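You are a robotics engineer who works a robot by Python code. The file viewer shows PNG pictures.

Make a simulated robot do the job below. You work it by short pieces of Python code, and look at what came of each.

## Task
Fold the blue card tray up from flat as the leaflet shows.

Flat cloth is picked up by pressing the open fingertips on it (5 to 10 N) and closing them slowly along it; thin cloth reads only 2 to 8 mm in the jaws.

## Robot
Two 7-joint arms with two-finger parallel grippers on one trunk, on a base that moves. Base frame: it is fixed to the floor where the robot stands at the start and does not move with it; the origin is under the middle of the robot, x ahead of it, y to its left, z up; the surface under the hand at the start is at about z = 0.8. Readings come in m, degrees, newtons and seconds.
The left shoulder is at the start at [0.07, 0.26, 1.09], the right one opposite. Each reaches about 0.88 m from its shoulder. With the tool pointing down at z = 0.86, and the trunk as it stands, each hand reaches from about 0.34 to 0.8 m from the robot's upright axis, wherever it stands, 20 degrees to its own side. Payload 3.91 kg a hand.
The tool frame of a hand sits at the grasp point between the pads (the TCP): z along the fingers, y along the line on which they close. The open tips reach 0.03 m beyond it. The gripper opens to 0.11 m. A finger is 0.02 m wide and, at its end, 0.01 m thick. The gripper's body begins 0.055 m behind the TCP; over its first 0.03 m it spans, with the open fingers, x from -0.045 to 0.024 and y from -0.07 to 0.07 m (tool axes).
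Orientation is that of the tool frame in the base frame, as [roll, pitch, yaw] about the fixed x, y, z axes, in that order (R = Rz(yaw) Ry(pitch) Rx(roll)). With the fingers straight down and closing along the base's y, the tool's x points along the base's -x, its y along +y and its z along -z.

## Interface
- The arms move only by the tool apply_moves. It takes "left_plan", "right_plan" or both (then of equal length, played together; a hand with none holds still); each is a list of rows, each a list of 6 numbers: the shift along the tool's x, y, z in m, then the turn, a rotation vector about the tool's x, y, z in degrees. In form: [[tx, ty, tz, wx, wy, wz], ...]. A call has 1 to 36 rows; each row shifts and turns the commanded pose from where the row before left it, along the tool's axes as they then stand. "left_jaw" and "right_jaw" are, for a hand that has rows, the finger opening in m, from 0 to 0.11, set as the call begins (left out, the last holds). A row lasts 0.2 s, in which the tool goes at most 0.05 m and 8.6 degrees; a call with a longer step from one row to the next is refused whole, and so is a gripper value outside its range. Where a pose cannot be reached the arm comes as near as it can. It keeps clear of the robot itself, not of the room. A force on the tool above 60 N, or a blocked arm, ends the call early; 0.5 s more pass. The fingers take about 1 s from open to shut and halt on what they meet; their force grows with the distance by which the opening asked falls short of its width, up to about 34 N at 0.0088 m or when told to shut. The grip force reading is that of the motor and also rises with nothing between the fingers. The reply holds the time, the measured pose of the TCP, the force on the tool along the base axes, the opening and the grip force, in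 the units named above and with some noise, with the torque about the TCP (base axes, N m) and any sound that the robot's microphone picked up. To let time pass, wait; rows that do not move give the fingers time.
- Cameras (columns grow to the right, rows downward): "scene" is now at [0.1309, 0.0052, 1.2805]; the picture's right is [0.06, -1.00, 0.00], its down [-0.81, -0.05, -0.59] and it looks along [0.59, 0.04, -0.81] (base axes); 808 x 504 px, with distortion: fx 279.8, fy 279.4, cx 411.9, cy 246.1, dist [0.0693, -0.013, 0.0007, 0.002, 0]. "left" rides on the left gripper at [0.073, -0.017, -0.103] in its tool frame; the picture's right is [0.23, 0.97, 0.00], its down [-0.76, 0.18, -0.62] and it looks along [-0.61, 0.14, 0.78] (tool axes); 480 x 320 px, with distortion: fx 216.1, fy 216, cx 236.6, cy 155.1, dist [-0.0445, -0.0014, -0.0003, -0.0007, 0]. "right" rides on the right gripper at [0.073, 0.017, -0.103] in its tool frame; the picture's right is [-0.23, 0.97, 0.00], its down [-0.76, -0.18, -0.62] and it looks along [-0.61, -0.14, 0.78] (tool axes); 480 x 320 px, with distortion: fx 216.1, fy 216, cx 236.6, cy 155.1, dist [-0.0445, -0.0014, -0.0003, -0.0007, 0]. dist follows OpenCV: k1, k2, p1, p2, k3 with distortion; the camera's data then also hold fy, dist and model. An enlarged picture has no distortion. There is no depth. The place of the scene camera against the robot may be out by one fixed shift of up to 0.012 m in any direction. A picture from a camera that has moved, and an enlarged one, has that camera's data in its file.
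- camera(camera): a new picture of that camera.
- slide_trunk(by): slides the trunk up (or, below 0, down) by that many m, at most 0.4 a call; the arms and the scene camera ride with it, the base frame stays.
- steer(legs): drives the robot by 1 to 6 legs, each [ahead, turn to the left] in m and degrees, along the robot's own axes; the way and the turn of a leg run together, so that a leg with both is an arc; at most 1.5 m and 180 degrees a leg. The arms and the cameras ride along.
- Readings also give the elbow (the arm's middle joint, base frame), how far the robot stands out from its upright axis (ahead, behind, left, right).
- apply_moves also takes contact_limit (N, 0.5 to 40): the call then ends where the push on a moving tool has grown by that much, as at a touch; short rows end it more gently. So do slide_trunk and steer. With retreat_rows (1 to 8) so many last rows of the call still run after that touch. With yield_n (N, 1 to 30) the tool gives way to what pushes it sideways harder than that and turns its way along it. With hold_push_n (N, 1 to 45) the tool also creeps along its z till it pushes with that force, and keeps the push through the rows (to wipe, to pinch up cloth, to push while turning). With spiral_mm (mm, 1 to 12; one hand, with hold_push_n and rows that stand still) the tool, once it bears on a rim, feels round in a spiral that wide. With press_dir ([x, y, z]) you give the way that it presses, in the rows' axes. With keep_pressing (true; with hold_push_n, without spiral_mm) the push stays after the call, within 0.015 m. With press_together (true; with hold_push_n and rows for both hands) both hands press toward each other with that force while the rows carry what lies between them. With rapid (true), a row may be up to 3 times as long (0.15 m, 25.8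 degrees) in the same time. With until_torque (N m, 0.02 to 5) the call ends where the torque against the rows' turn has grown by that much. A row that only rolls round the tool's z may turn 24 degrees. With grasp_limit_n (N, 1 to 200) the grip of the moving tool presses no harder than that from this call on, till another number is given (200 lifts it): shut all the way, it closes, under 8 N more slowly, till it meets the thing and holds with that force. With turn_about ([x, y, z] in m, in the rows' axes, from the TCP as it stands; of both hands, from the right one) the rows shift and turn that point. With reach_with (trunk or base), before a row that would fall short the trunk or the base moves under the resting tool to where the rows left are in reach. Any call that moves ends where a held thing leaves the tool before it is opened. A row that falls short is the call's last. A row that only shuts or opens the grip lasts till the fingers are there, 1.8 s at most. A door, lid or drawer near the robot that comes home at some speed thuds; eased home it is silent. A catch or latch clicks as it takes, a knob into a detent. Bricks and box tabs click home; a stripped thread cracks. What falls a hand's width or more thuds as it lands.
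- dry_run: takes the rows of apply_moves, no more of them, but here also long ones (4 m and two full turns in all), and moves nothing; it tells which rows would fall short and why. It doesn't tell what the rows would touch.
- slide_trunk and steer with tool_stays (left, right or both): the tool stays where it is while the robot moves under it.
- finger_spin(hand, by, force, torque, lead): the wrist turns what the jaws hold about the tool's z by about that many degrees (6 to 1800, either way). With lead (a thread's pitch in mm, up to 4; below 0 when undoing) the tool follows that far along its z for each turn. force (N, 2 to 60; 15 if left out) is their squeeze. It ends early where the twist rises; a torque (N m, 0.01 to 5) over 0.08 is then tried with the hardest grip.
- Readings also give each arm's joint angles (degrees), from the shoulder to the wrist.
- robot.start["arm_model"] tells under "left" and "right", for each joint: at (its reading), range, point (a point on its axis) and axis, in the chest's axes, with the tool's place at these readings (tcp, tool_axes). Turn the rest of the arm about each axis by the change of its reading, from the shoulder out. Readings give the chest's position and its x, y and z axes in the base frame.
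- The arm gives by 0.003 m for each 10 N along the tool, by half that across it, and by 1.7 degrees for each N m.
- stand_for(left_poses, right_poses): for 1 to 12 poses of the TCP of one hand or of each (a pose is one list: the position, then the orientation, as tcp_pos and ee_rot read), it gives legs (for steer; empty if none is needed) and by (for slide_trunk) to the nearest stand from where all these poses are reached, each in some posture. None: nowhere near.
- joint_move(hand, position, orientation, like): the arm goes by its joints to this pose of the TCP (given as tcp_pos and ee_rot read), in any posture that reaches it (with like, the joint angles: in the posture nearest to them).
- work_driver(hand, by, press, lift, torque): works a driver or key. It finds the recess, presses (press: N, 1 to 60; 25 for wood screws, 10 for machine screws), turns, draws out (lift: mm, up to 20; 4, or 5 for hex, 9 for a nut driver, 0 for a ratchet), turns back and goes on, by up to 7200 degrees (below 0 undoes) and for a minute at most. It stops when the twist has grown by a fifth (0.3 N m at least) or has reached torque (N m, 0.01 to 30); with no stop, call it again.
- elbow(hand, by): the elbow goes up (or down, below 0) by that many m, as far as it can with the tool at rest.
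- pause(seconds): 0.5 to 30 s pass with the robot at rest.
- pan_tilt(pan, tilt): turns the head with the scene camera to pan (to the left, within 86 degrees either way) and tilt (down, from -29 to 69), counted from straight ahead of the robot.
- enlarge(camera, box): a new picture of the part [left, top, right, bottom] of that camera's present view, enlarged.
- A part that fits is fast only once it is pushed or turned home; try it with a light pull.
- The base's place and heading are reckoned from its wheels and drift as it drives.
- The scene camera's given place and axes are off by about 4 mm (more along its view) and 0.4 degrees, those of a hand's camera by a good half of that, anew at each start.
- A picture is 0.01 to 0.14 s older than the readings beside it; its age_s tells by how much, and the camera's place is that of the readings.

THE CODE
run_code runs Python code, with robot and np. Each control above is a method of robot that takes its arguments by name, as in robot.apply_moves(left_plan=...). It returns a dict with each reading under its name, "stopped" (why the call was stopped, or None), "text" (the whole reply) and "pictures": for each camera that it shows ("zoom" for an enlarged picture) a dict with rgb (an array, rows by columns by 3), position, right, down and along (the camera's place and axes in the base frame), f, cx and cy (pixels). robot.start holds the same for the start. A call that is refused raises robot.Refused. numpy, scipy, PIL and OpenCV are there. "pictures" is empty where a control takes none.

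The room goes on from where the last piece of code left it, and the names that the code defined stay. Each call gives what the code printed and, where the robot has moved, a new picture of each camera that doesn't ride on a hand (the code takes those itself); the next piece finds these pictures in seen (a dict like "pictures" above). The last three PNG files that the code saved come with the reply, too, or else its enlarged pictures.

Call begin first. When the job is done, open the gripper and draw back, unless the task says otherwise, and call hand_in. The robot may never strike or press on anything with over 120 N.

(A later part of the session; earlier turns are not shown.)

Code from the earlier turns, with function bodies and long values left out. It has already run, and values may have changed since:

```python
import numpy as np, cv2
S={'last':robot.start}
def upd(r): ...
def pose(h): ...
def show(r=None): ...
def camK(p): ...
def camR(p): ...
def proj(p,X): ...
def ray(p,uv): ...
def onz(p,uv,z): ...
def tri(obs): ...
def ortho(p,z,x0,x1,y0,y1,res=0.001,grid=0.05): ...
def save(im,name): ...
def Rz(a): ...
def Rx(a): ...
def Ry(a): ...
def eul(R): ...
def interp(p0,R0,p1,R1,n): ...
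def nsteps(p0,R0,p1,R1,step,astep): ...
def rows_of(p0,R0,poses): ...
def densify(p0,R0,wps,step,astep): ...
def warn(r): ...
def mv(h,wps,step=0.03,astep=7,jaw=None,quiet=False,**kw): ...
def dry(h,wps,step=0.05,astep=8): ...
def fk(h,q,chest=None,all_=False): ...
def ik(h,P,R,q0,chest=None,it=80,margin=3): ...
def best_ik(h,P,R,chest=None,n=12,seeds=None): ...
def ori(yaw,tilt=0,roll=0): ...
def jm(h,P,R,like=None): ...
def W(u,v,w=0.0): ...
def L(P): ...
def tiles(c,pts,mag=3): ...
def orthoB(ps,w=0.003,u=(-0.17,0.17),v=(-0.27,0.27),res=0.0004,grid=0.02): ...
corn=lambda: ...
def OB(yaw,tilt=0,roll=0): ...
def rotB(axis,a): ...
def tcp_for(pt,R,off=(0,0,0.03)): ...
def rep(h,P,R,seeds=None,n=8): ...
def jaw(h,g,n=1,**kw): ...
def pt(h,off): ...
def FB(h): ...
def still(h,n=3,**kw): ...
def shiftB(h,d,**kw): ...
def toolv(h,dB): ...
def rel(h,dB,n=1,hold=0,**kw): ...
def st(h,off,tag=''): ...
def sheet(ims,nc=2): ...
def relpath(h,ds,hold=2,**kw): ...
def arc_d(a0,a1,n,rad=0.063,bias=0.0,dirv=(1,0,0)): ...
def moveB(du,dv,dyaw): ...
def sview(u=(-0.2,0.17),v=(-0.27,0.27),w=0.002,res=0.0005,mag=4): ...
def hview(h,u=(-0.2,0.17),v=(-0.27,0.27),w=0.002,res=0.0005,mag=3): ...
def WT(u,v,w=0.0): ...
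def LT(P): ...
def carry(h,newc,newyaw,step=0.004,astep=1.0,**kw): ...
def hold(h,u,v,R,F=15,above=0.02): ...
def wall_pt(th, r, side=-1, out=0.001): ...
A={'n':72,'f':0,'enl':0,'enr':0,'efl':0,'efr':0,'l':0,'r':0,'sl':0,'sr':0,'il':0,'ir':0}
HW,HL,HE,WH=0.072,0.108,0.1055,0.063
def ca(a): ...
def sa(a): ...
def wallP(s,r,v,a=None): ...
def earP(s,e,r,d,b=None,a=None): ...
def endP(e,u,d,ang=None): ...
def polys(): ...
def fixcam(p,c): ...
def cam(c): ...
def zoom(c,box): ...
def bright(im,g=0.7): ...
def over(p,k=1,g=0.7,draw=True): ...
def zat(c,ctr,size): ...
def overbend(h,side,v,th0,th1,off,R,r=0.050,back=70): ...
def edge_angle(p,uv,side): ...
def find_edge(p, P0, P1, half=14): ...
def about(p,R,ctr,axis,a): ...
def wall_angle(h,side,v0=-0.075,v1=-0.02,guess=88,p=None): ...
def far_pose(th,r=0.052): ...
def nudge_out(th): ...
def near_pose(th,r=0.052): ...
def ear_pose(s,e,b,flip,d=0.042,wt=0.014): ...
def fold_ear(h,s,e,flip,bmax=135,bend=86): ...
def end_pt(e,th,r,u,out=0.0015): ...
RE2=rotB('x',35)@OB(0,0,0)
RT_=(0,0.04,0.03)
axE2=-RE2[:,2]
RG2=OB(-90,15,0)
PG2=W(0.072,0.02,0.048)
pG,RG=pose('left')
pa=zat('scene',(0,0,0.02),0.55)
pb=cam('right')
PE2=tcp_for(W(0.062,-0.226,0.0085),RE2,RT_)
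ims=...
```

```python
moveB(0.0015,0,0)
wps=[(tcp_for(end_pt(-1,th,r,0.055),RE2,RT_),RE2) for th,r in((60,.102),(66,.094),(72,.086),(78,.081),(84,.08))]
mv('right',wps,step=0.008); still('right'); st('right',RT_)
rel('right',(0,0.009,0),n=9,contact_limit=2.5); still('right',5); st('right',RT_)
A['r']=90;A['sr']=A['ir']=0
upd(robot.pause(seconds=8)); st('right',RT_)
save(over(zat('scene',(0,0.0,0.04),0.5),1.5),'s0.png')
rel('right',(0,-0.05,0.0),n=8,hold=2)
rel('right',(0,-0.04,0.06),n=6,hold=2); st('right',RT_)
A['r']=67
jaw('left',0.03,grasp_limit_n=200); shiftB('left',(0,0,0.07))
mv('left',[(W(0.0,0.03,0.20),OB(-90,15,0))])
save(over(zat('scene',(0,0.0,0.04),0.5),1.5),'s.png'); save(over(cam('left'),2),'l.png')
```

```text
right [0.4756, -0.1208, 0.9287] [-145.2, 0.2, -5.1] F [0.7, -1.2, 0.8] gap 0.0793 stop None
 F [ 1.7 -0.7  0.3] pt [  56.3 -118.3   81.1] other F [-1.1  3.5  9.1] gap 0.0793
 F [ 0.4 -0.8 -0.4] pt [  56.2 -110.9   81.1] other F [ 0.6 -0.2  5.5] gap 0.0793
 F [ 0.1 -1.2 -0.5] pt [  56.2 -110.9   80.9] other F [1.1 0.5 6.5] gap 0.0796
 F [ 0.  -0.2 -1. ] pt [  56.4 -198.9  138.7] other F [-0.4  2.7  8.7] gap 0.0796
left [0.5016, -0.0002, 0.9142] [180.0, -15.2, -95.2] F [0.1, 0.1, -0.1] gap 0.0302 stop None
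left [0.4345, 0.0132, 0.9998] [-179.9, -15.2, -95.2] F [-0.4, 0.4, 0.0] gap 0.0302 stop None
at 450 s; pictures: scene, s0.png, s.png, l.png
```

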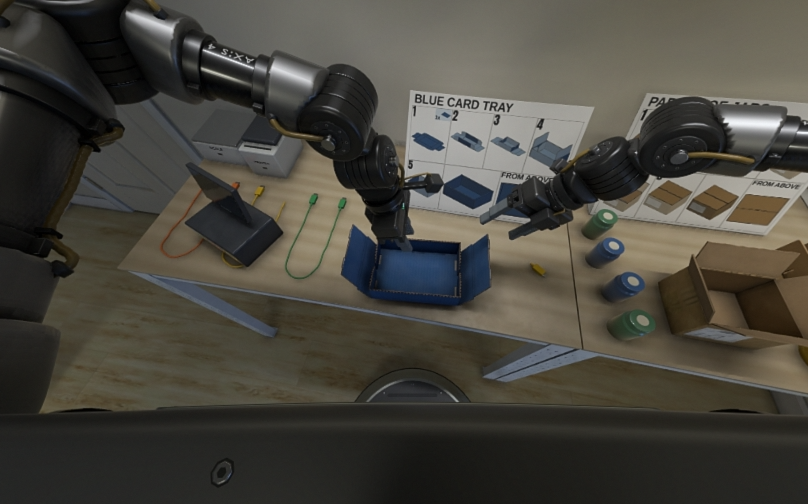

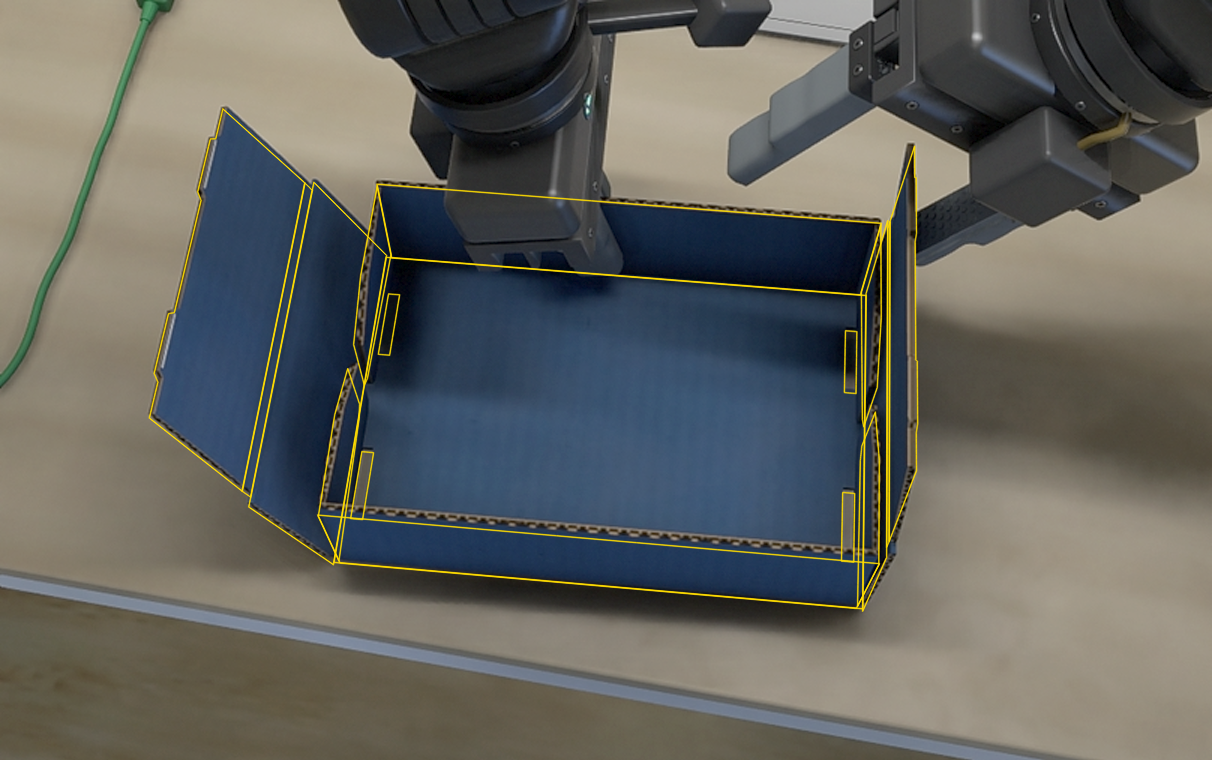

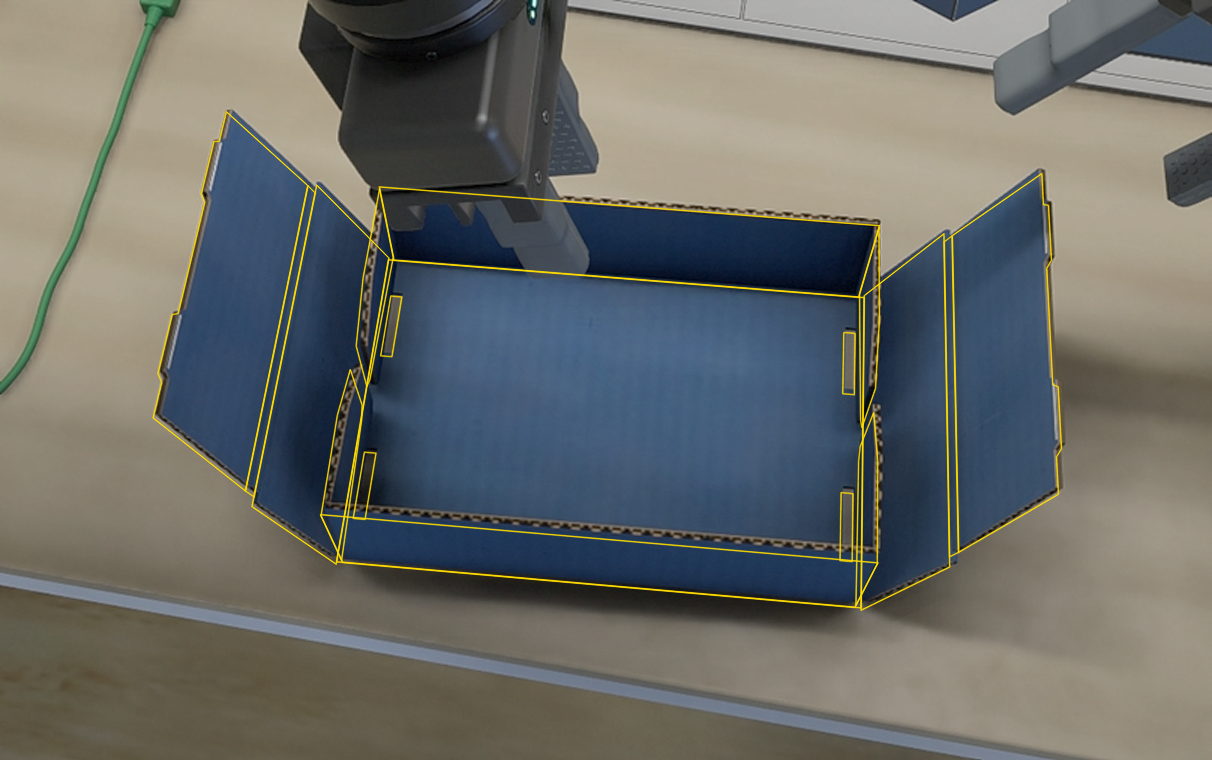

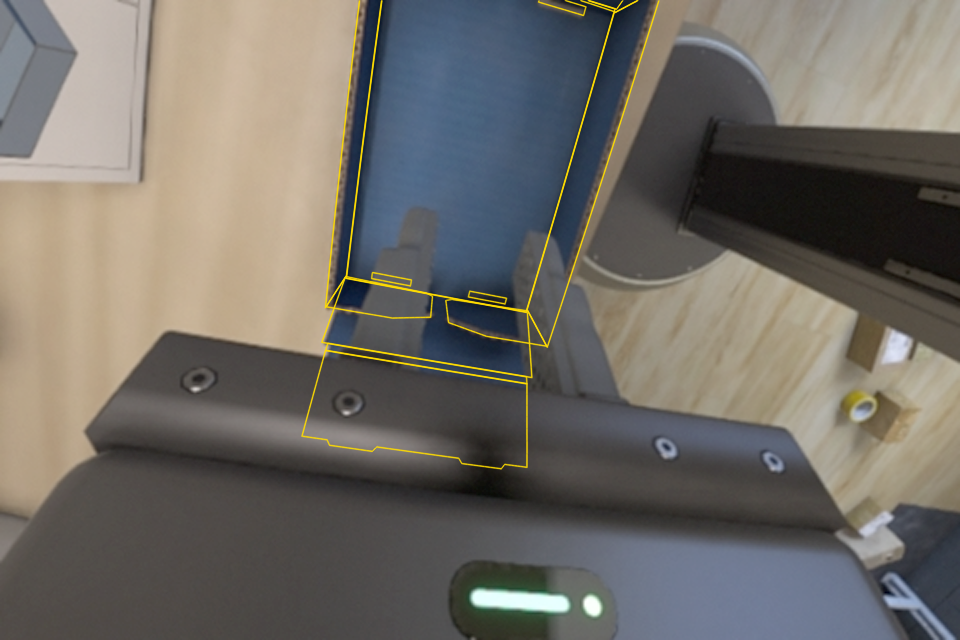

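```python
jaw('left',0.11)
mv('left',[(W(-0.017,0.0,0.17),OB(-90,15,0))])
print(L(cam('left')['position']))
T=tiles('left',[W(a,b,0.063) for a in(-.09,.09) for b in(-.13,.13)],3)
i1=orthoB(T,w=0.064,u=(-0.09,0.09),v=(-0.13,0.05),res=0.00025,grid=0.01)
i2=orthoB(T,w=0.0025,u=(-0.09,0.09),v=(-0.13,0.05),res=0.00025,grid=0.01)
save(bright(np.hstack([i1,i2])),'o.png')
```

```text
left [0.4111, -0.0096, 0.9704] [179.9, -14.5, -95.0] F [1.1, 0.1, -0.1] gap 0.11 stop None
[-0.0023 -0.0424  0.288 ]
at 452 s; pictures: scene, o.png
```

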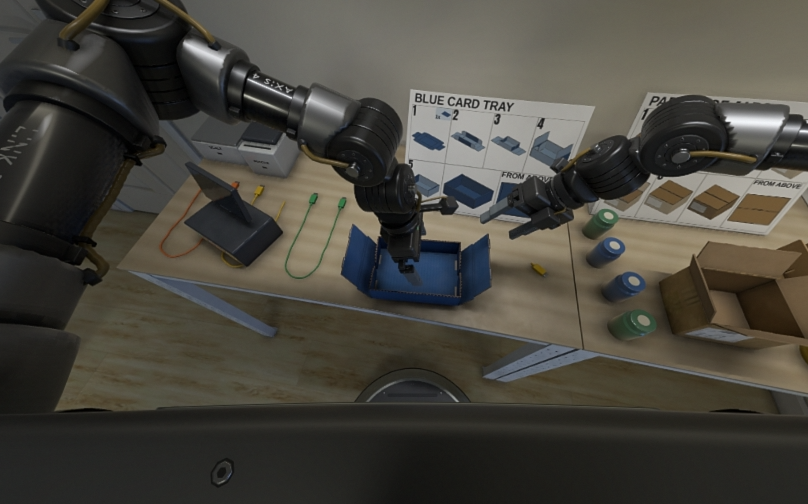

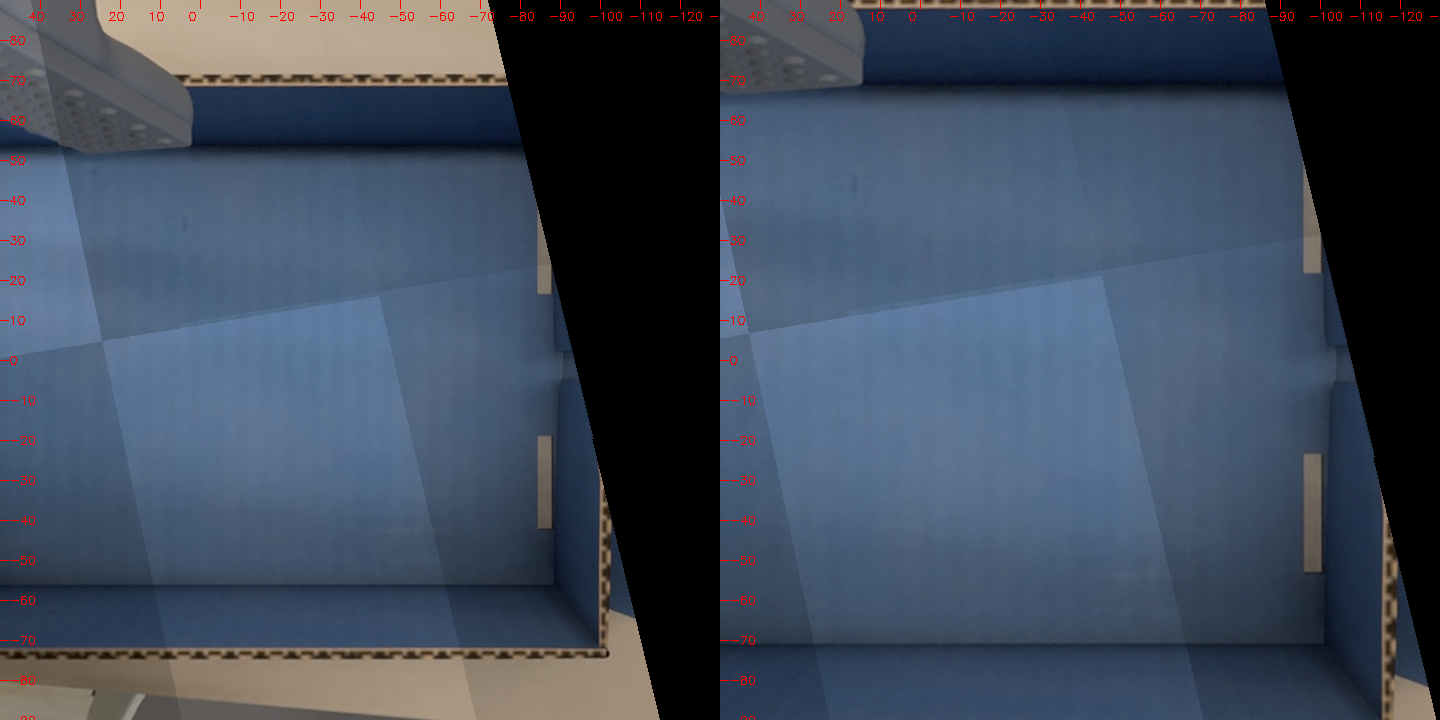

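```python
A['n']=89; moveB(0.0003,0,0.1)
RG2=OB(-90,15,0); PG3=W(-0.0725,0.045,0.048)
mv('left',[(PG3+[0,0,0.11],RG2)],jaw=0.035); mv('left',[(PG3+[0,0,0.06],RG2)])
mv('left',[(PG3,RG2)],step=0.01,contact_limit=4)
ims=[over(cam('left'),1.5)]
RV=OB(0,0,0)
def sw(e,s,w,u=0.0): return W(u,e*(HL-s),w)
def heelpose(e,s,w,g): return (tcp_for(sw(e,s,w),RV,(0,e*(g/2+0.010),0.03)),RV)
def tcppose(e,s,wt): return (sw(e,s,wt+0.03),RV)
p,R=heelpose(-1,-0.075,0.105,0.05)
mv('right',[(p+[0,0,0.05],R)],jaw=0.05,astep=5); mv('right',[(p,R)],step=0.01,contact_limit=3)
jaw('left',0.0,grasp_limit_n=30); still('left'); st('left',(0,0,0))
still('left',5,hold_push_n=8,keep_pressing=True,press_dir=toolv('left',(0,0,-1))); st('left',(0,0,0))
ims.append(over(cam('right'),1.5)); save(sheet(ims),'r.png'); show()
save(over(zat('scene',(0,0.0,0.04),0.5),1.5),'s.png')
```

```text
left [0.3594, 0.0362, 0.9593] [-179.9, -15.2, -95.0] F [-0.2, -0.3, -0.9] gap 0.0351 stop None
left [0.3602, 0.0381, 0.9065] [-179.9, -15.2, -95.0] F [0.3, -0.7, 0.3] gap 0.0351 stop None
left [0.3613, 0.0394, 0.848] [180.0, -14.7, -95.0] F [-0.1, 0.1, 0.0] gap 0.0351 stop None
right [0.4108, -0.2293, 0.9858] [179.9, -0.1, -5.3] F [-0.9, -0.3, 0.1] gap 0.0496 stop None
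right [0.4099, -0.2322, 0.9348] [180.0, -0.1, -4.8] F [0.5, -0.2, -0.1] gap 0.0496 stop None
 F [-0.7 -0.5 -0.2] pt [-71.5  45.4  47.8] other F [-0.4 -0.3 -0.5] gap 0.0021
 F [0.7 0.7 8.5] pt [-71.3  44.9  47.7] other F [0.3 1.  0. ] gap 0.0021
t 464.5 stopped None
  left [0.3618, 0.0372, 0.8477] [-179.9, -14.6, -94.9] F [0.8, 0.6, 8.5] gap 0.0021 gf 33.8 j [80.6, 10.6, -120.7, 112.9, -47.3, -21.3, -90.7]
  right [0.4096, -0.2318, 0.9347] [180.0, -0.1, -4.8] F [0.4, 1.0, 0.0] gap 0.0496 gf 0.1 j [92.2, 34.0, -114.9, 123.7, -69.0, -11.3, 2.0]
at 465 s; pictures: scene, r.png, s.png
```

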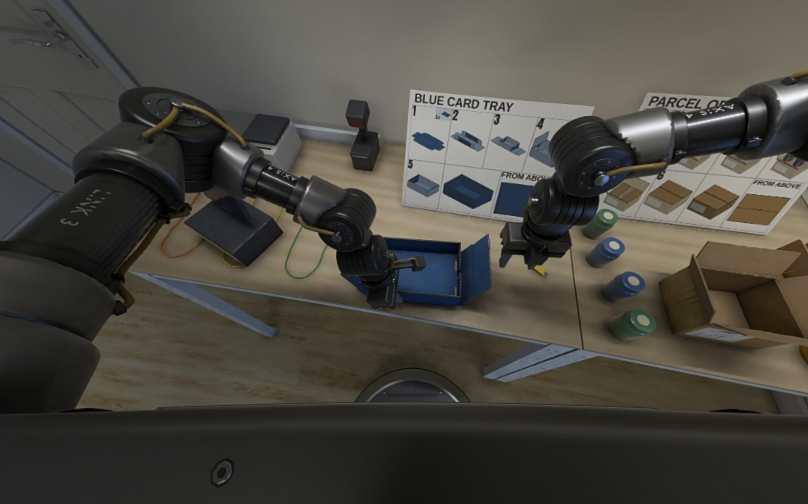

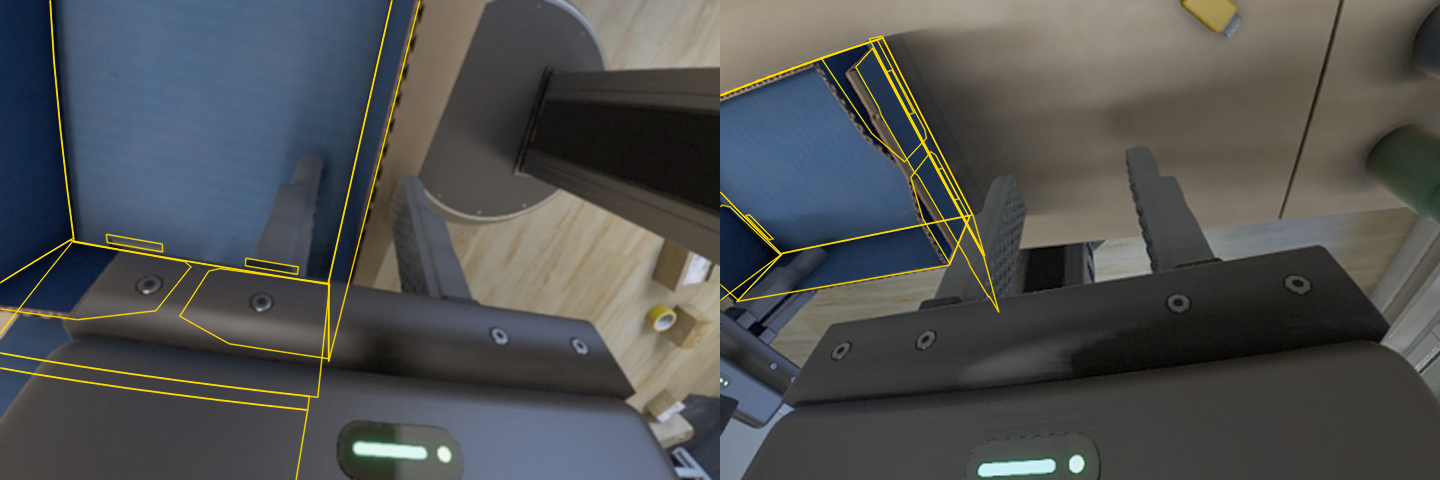

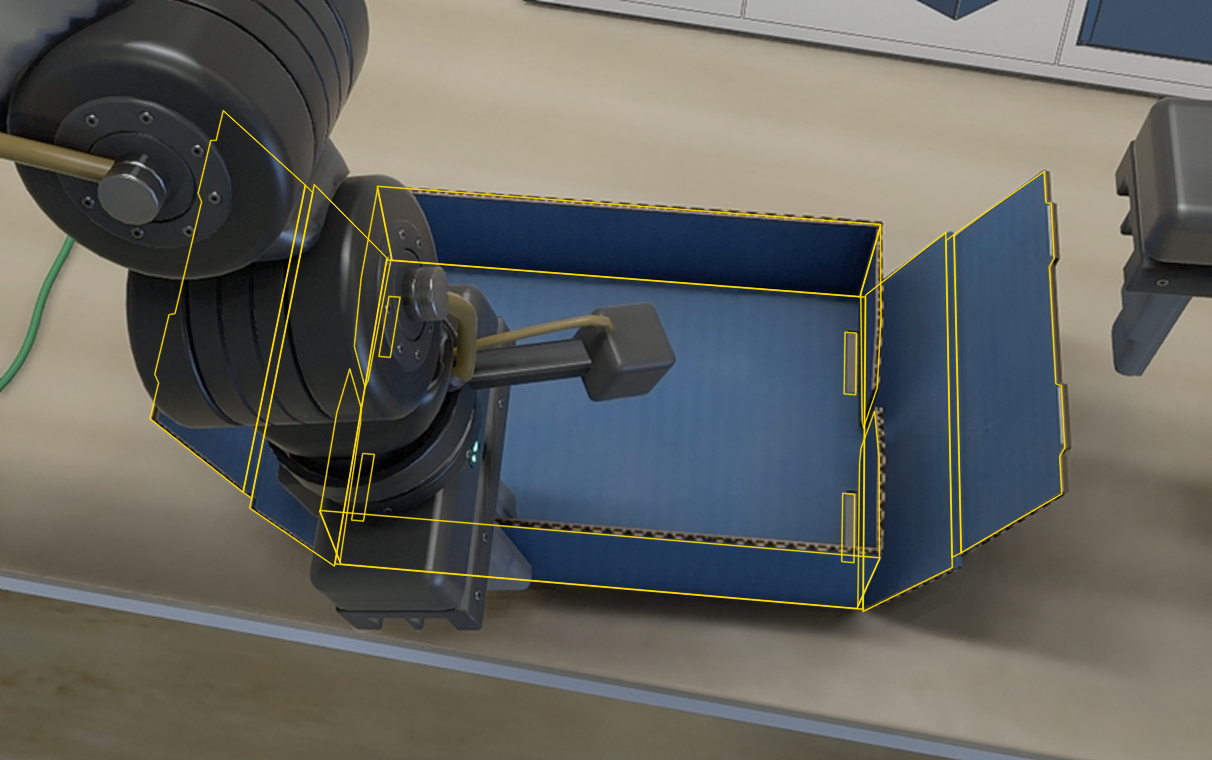

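```python
def heel_psi(e,ps,g,r=None):
    r=r or 0.046-0.002*ps/90
    s=0.006*sa(ps/2)+r*sa(ps)-0.0015*ca(ps); w=0.065+0.006*ca(ps/2)+r*ca(ps)+0.0015*sa(ps)
    return heelpose(e,s,w,g)
def setpsi(k,ps,th=90): A[k]=th; A['s'+k]=min(ps/2,90); A['i'+k]=ps-A['s'+k]
def views(h,e):
    return [over(cam(h),1.5),cv2.resize(over(zat('scene',(0,e*0.085,0.05),0.3),draw=False),(720,480))]
wps=[heelpose(-1,-0.131*ca(th)-0.0015,0.131*sa(th)-0.014,0.05) for th in(64,70,76,82,88)]
mv('right',wps+[heel_psi(-1,ps,0.05) for ps in range(0,46,9)],step=0.008); still('right'); st('right',(0,0,0.03))
setpsi('r',45); ims=views('right',-1)
mv('right',[heel_psi(-1,ps,0.05) for ps in(54,63,72,81,88)],step=0.006); still('right'); st('right',(0,0,0.03))
setpsi('r',88); ims+=views('right',-1)
save(sheet(ims),'r.png')
```

```text
right [0.4185, -0.1227, 0.9331] [-179.8, 0.0, -5.0] F [-1.1, -0.3, 4.0] gap 0.0493 stop None
 F [-0.3 -0.3  4.5] pt [  -1.1 -109.1  102.7] other F [-0.1  0.6  6.8] gap 0.0493
right [0.4209, -0.107, 0.9051] [-179.8, -0.2, -4.7] F [-0.1, 1.7, 3.1] gap 0.0496 stop None
 F [-1.4  0.3  2.2] pt [  0.1 -93.9  74.9] other F [-0.7  1.   8.2] gap 0.0498
at 472 s; pictures: scene, r.png
```

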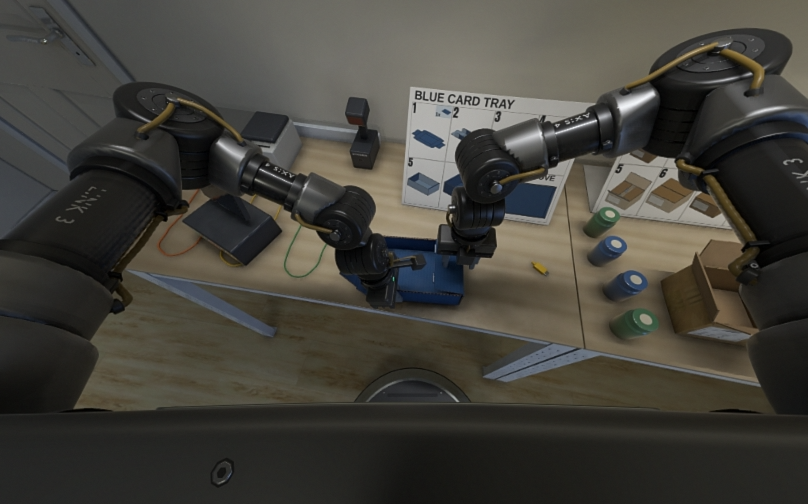

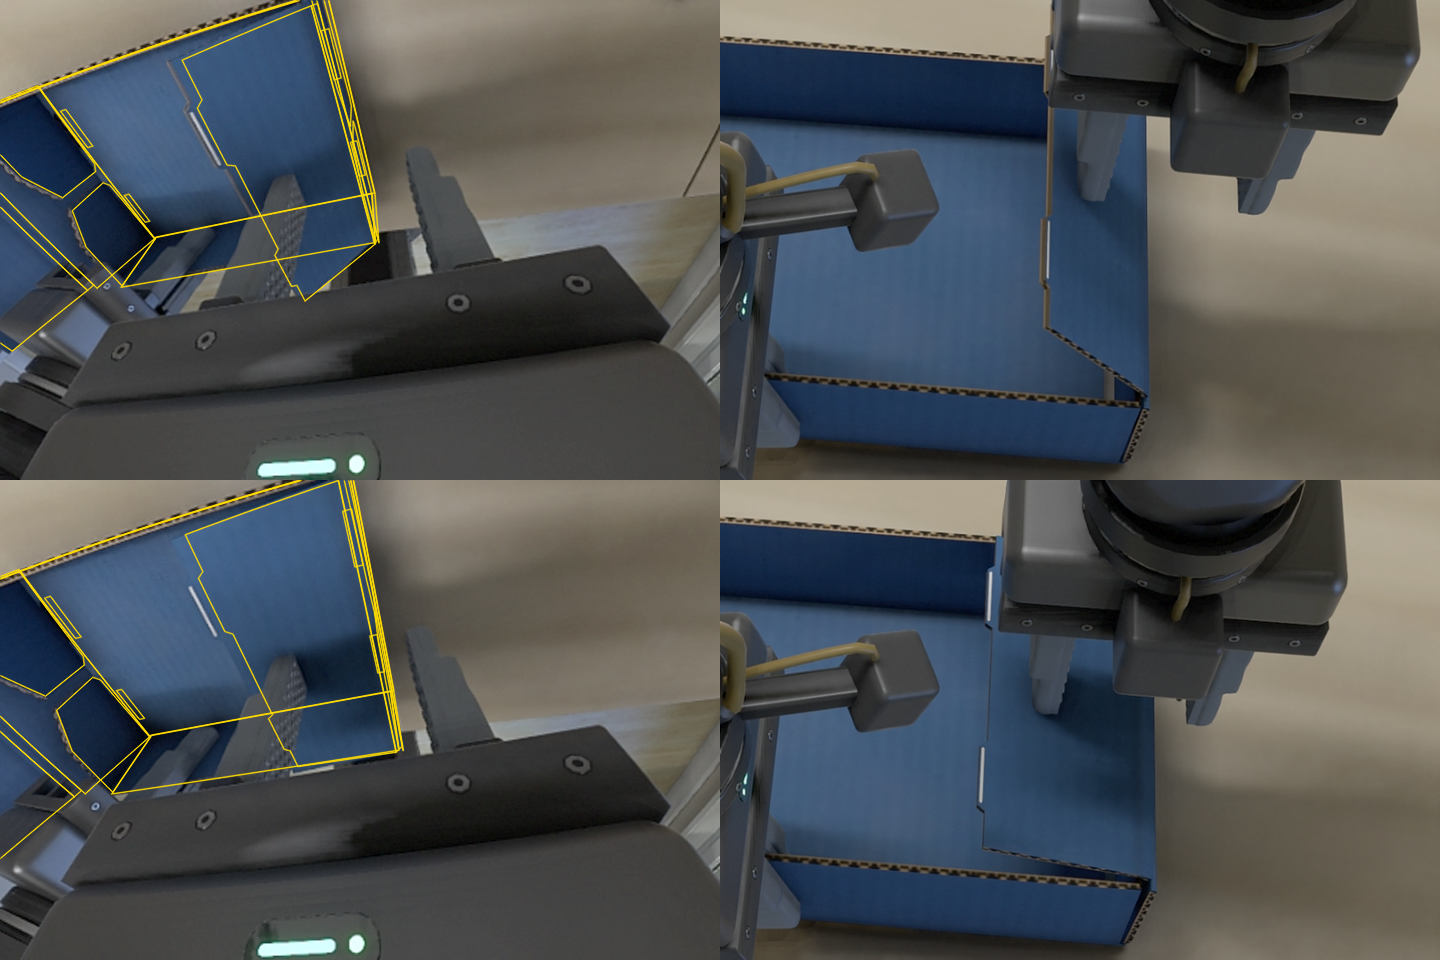

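```python
mv('right',[tcppose(-1,0.016,0.066),tcppose(-1,0.017,0.058)],step=0.003,contact_limit=8); still('right'); st('right',(0,0,0.03))
setpsi('r',103); ims=views('right',-1)
mv('right',[tcppose(-1,0.017,0.045)],step=0.003,contact_limit=8); still('right'); st('right',(0,0,0.03))
setpsi('r',122); ims+=views('right',-1)
save(sheet(ims),'r.png')
```

```text
right [0.4231, -0.1047, 0.8877] [179.8, -0.1, -5.0] F [-1.9, 1.0, 2.4] gap 0.0498 stop None
 F [-1.5  1.4  2.2] pt [  2.2 -91.2  57.7] other F [0.3 0.5 8.2] gap 0.0498
right [0.4204, -0.1055, 0.8753] [179.7, -0.3, -5.3] F [-0.8, 0.3, 3.1] gap 0.0494 stop None
 F [ 0.9 -0.2  2.5] pt [ -0.5 -92.   45.1] other F [-0.7  0.2  7.7] gap 0.0494
at 477 s; pictures: scene, r.png
```

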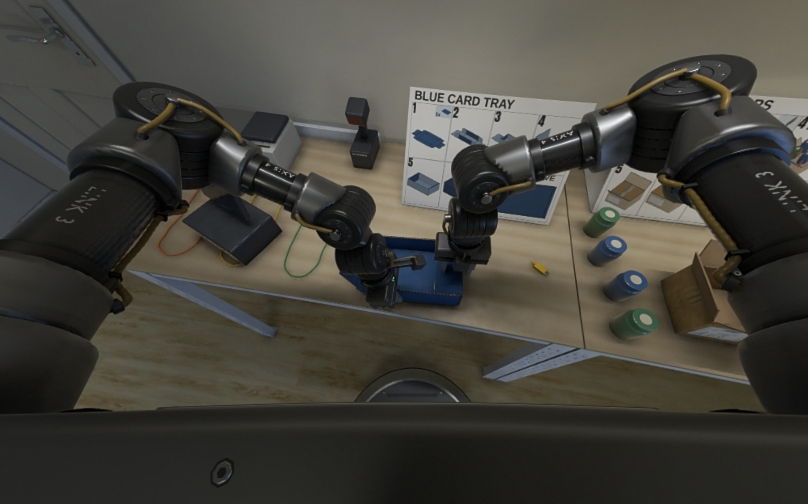

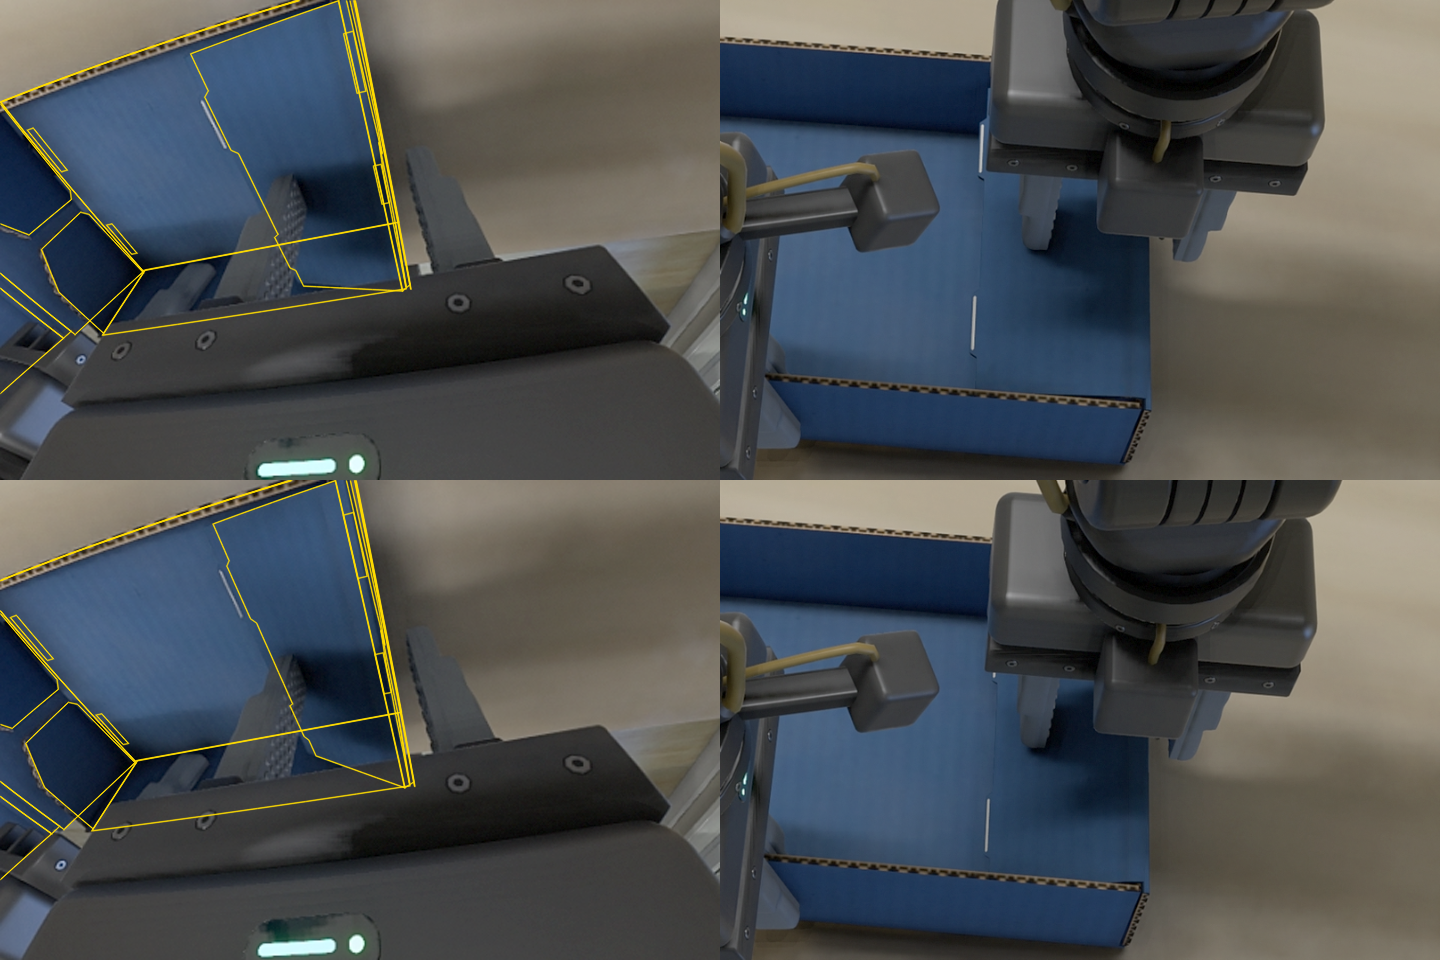

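```python
jaw('right',0.038,grasp_limit_n=25); still('right'); st('right',(0,0,0.03))
setpsi('r',130); ims=views('right',-1)
mv('right',[tcppose(-1,0.016,0.027)],step=0.003,contact_limit=10); still('right'); st('right',(0,0,0.03))
setpsi('r',144); ims+=views('right',-1)
save(sheet(ims),'r.png')
```

```text
F [-0.4  1.   2.5] pt [ -1.2 -92.8  44.8] other F [-0.3  0.9  7.2] gap 0.0378
right [0.421, -0.1039, 0.8581] [-179.9, 0.0, -5.2] F [0.7, 2.4, 1.4] gap 0.0379 stop None
 F [1.5 1.3 2.3] pt [ -0.4 -90.4  27.6] other F [ 0.1 -4.6  7.8] gap 0.0379
at 480 s; pictures: scene, r.png
```

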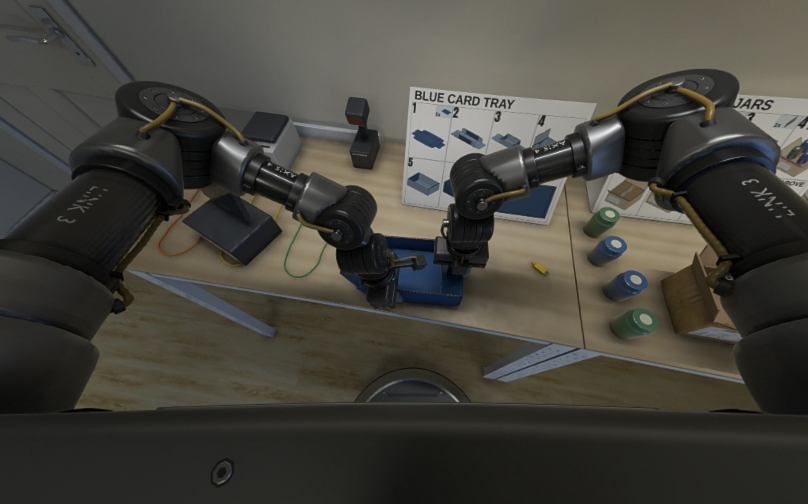

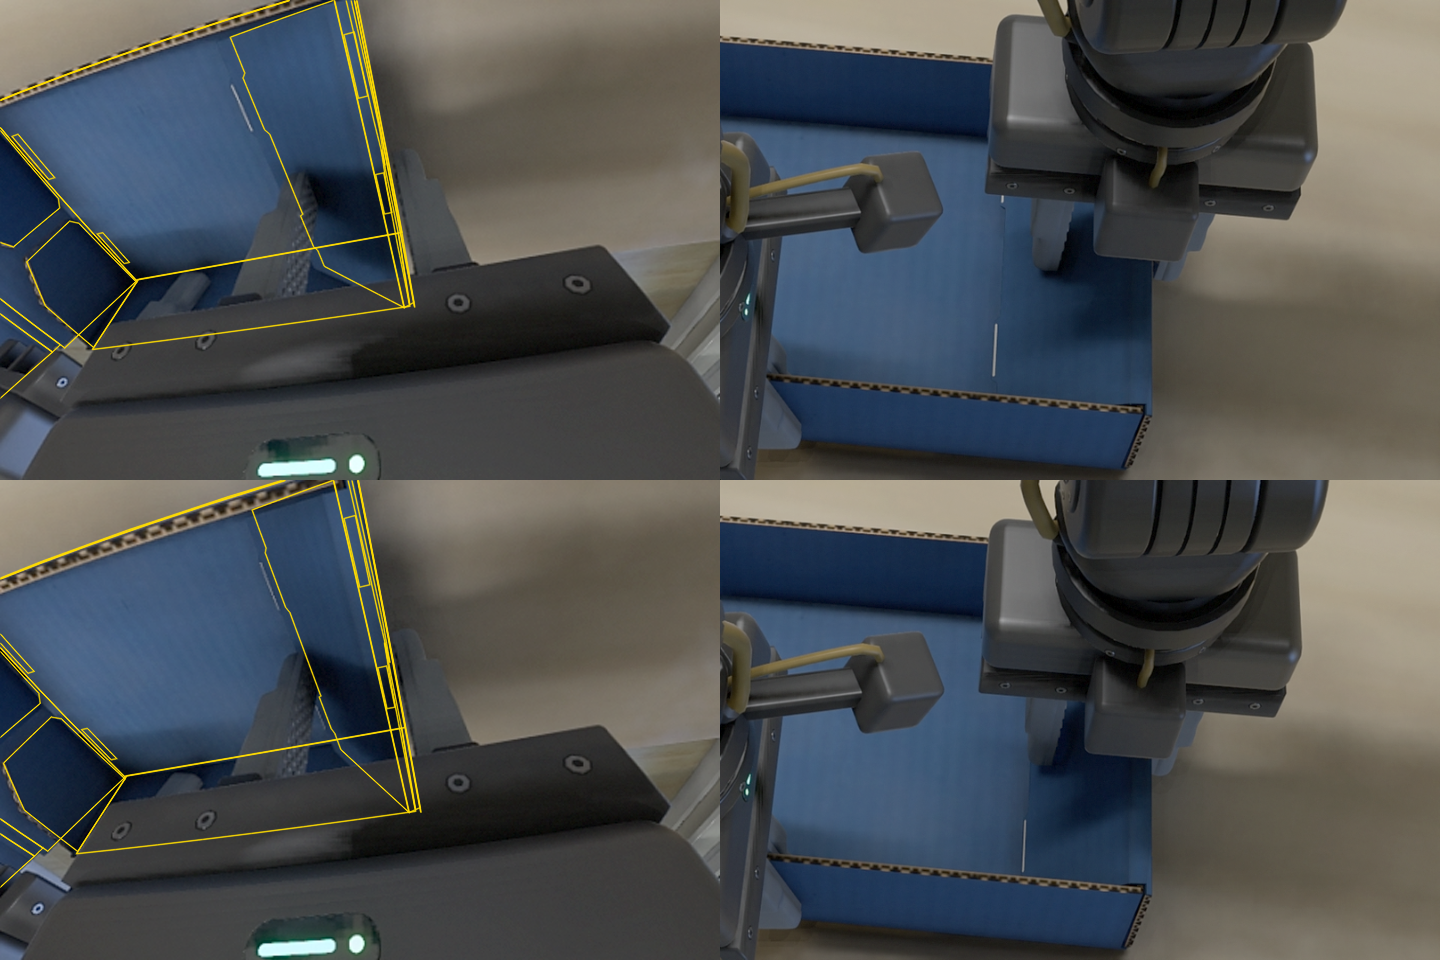

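```python
ims=[]
for g,wt,ps in((0.030,0.022,153),(0.022,0.018,164)):
    mv('right',[tcppose(-1,g/2-0.0025,wt)],step=0.003,quiet=True)
    jaw('right',g); still('right'); st('right',(0,0,0.03))
    setpsi('r',ps); ims+=views('right',-1)
save(sheet(ims),'r.png')
```

```text
F [-0.4  2.2  0.3] pt [  1.2 -95.2  21.5] other F [0.6 0.5 8.6] gap 0.0304
 F [-1.   6.7  6.1] pt [ -0.5 -99.1  19.8] other F [-0.4 -4.4  7.6] gap 0.0245
at 486 s; pictures: scene, r.png
```

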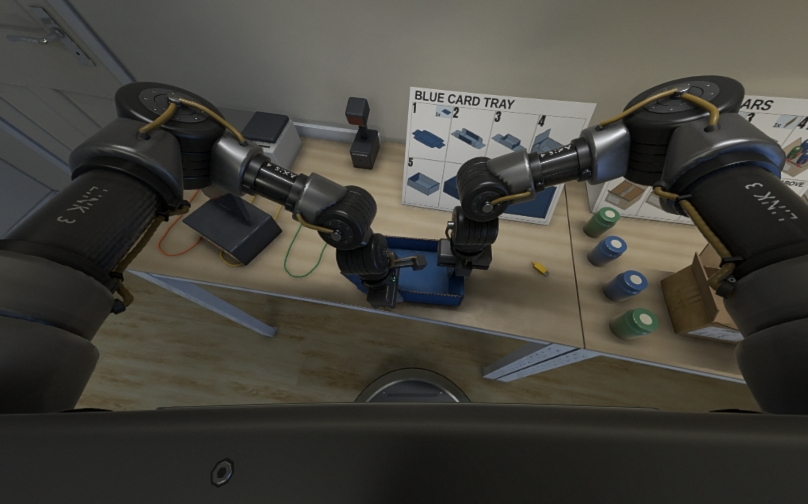

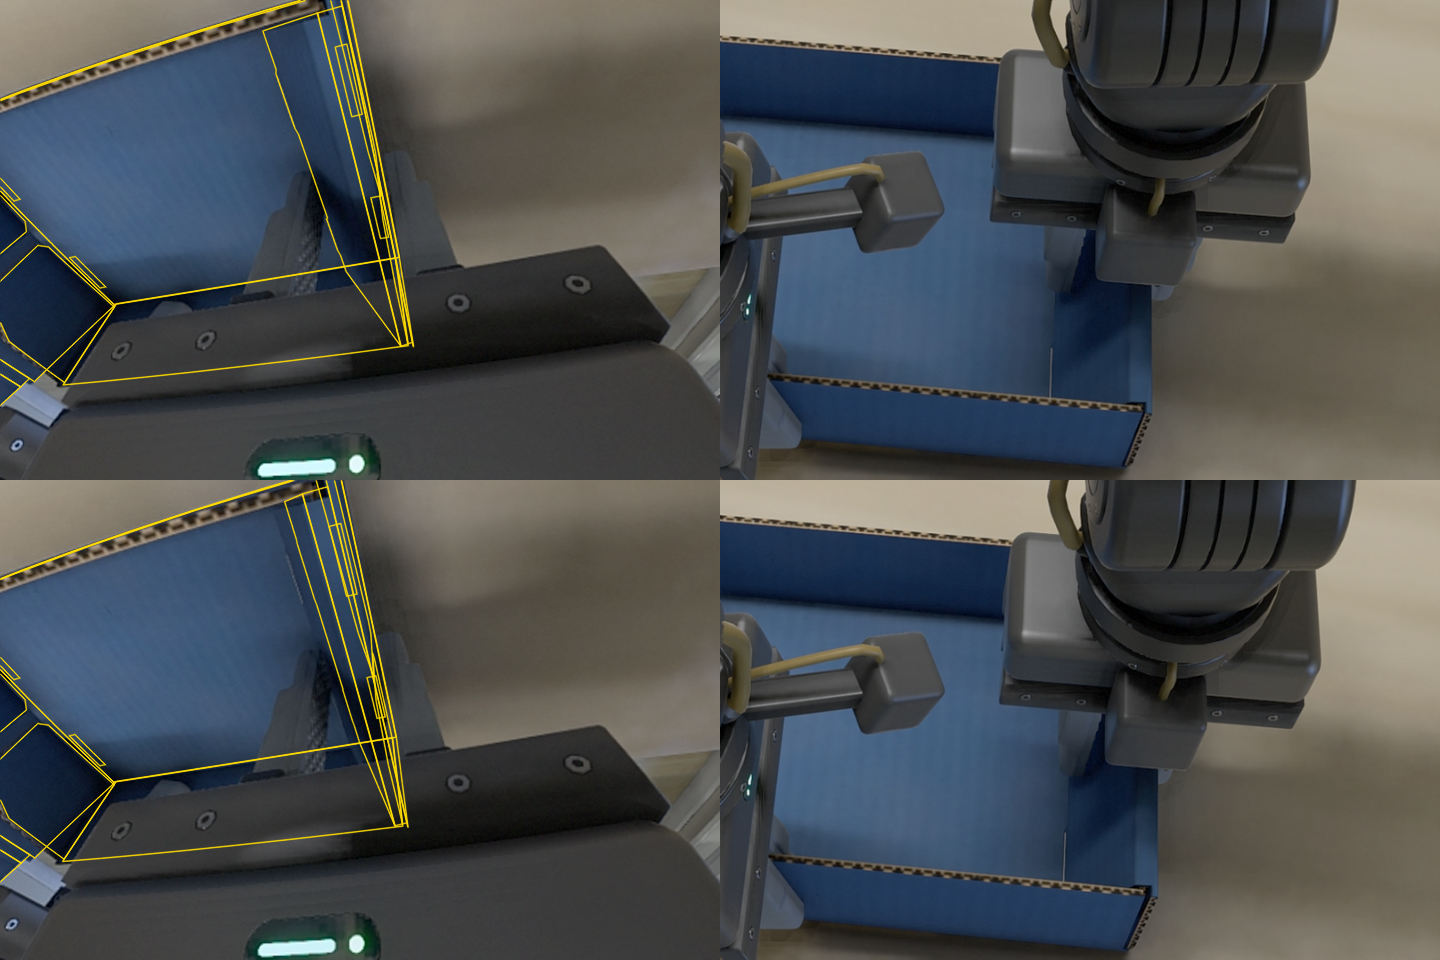

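```python
jaw('left',0.022,grasp_limit_n=200); still('right'); st('right',(0,0,0.03))
rel('right',(0,0,0.0015),hold=3); st('right',(0,0,0.03)); print(S['last']['right_grasp_force'])
ims=[]
for g,ps in((0.016,170),(0.009,178)):
    r=jaw('right',g,grasp_limit_n=30); still('right'); st('right',(0,0,0.03)); print(S['last']['right_grasp_force'])
    setpsi('r',ps); ims+=views('right',-1)
save(sheet(ims),'r.png')
```

```text
F [-1.   3.2  8. ] pt [  -0.6 -101.    19.9] other F [-0.8 -0.5  0.4] gap 0.0244
 F [-0.9 -0.6  2.8] pt [  -0.7 -100.8   19. ] other F [0.8 0.4 0.6] gap 0.0244
7.2
 F [-0.7  0.6  5.5] pt [  -1.1 -100.9   19.3] other F [0.3 0.5 0.3] gap 0.0217
21.4
 F [-0.4 -1.6  6.1] pt [  -1.  -101.    19.3] other F [-0.1 -0.2 -0.4] gap 0.0212
25.7
at 491 s; pictures: scene, r.png
```

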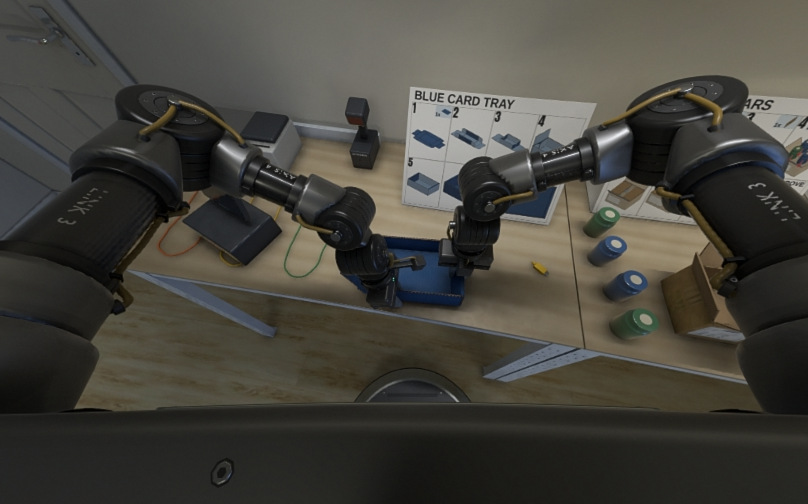

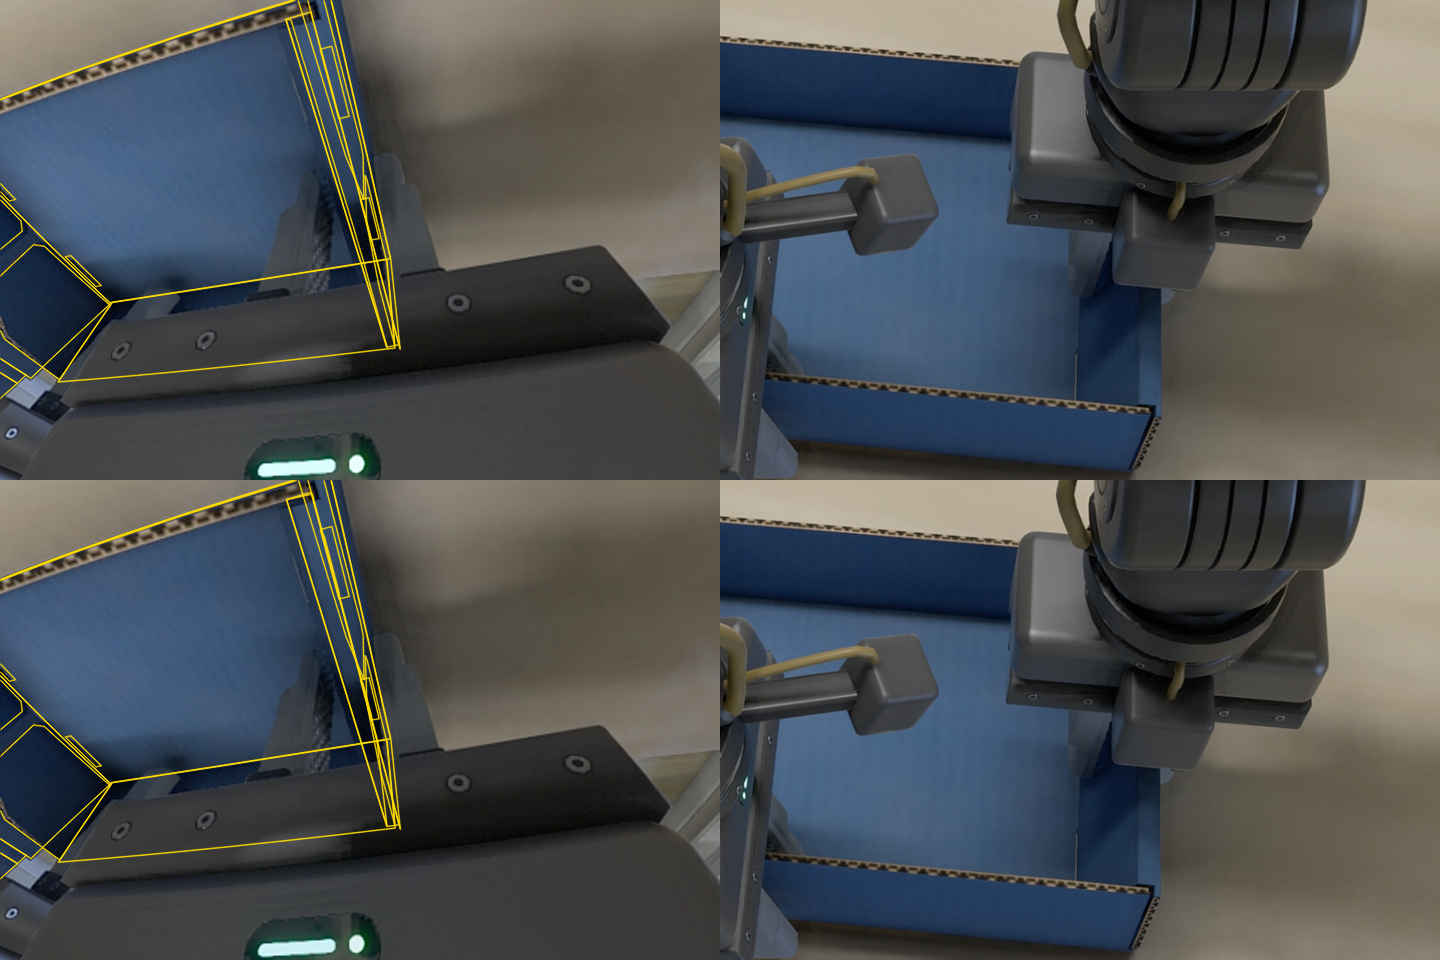

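```python
jaw('right',0.021); still('right'); st('right',(0,0,0.03)); print(S['last']['right_grasp_force'])
moveB(0,-0.002,0)
z1=zat('scene',(-0.06,-0.10,0.04),0.12); save(over(z1,1.5,draw=False),'s.png')
z2=zoom('right',[170,0,290,80]); z3=zoom('right',[170,60,290,140])
save(np.hstack([over(z2,1.5,0.6,draw=False),over(z3,1.5,0.6,draw=False)]),'r.png')
shiftB('left',(0,0,0.07))
mv('left',[(W(-0.06,0.04,0.19),OB(-90,15,0))])
```

```text
F [-0.2 -0.5  0.5] pt [   1.  -100.9   21.4] other F [-0.6 -0.3 -0.1] gap 0.0214
0.1
left [0.3618, 0.0376, 0.9135] [179.7, -14.7, -94.6] F [-0.5, 0.1, -0.1] gap 0.0221 stop None
left [0.3719, 0.0301, 0.9893] [-179.7, -15.2, -95.2] F [0.2, -0.5, 0.8] gap 0.0221 stop None
at 495 s; pictures: scene, s.png, r.png
```

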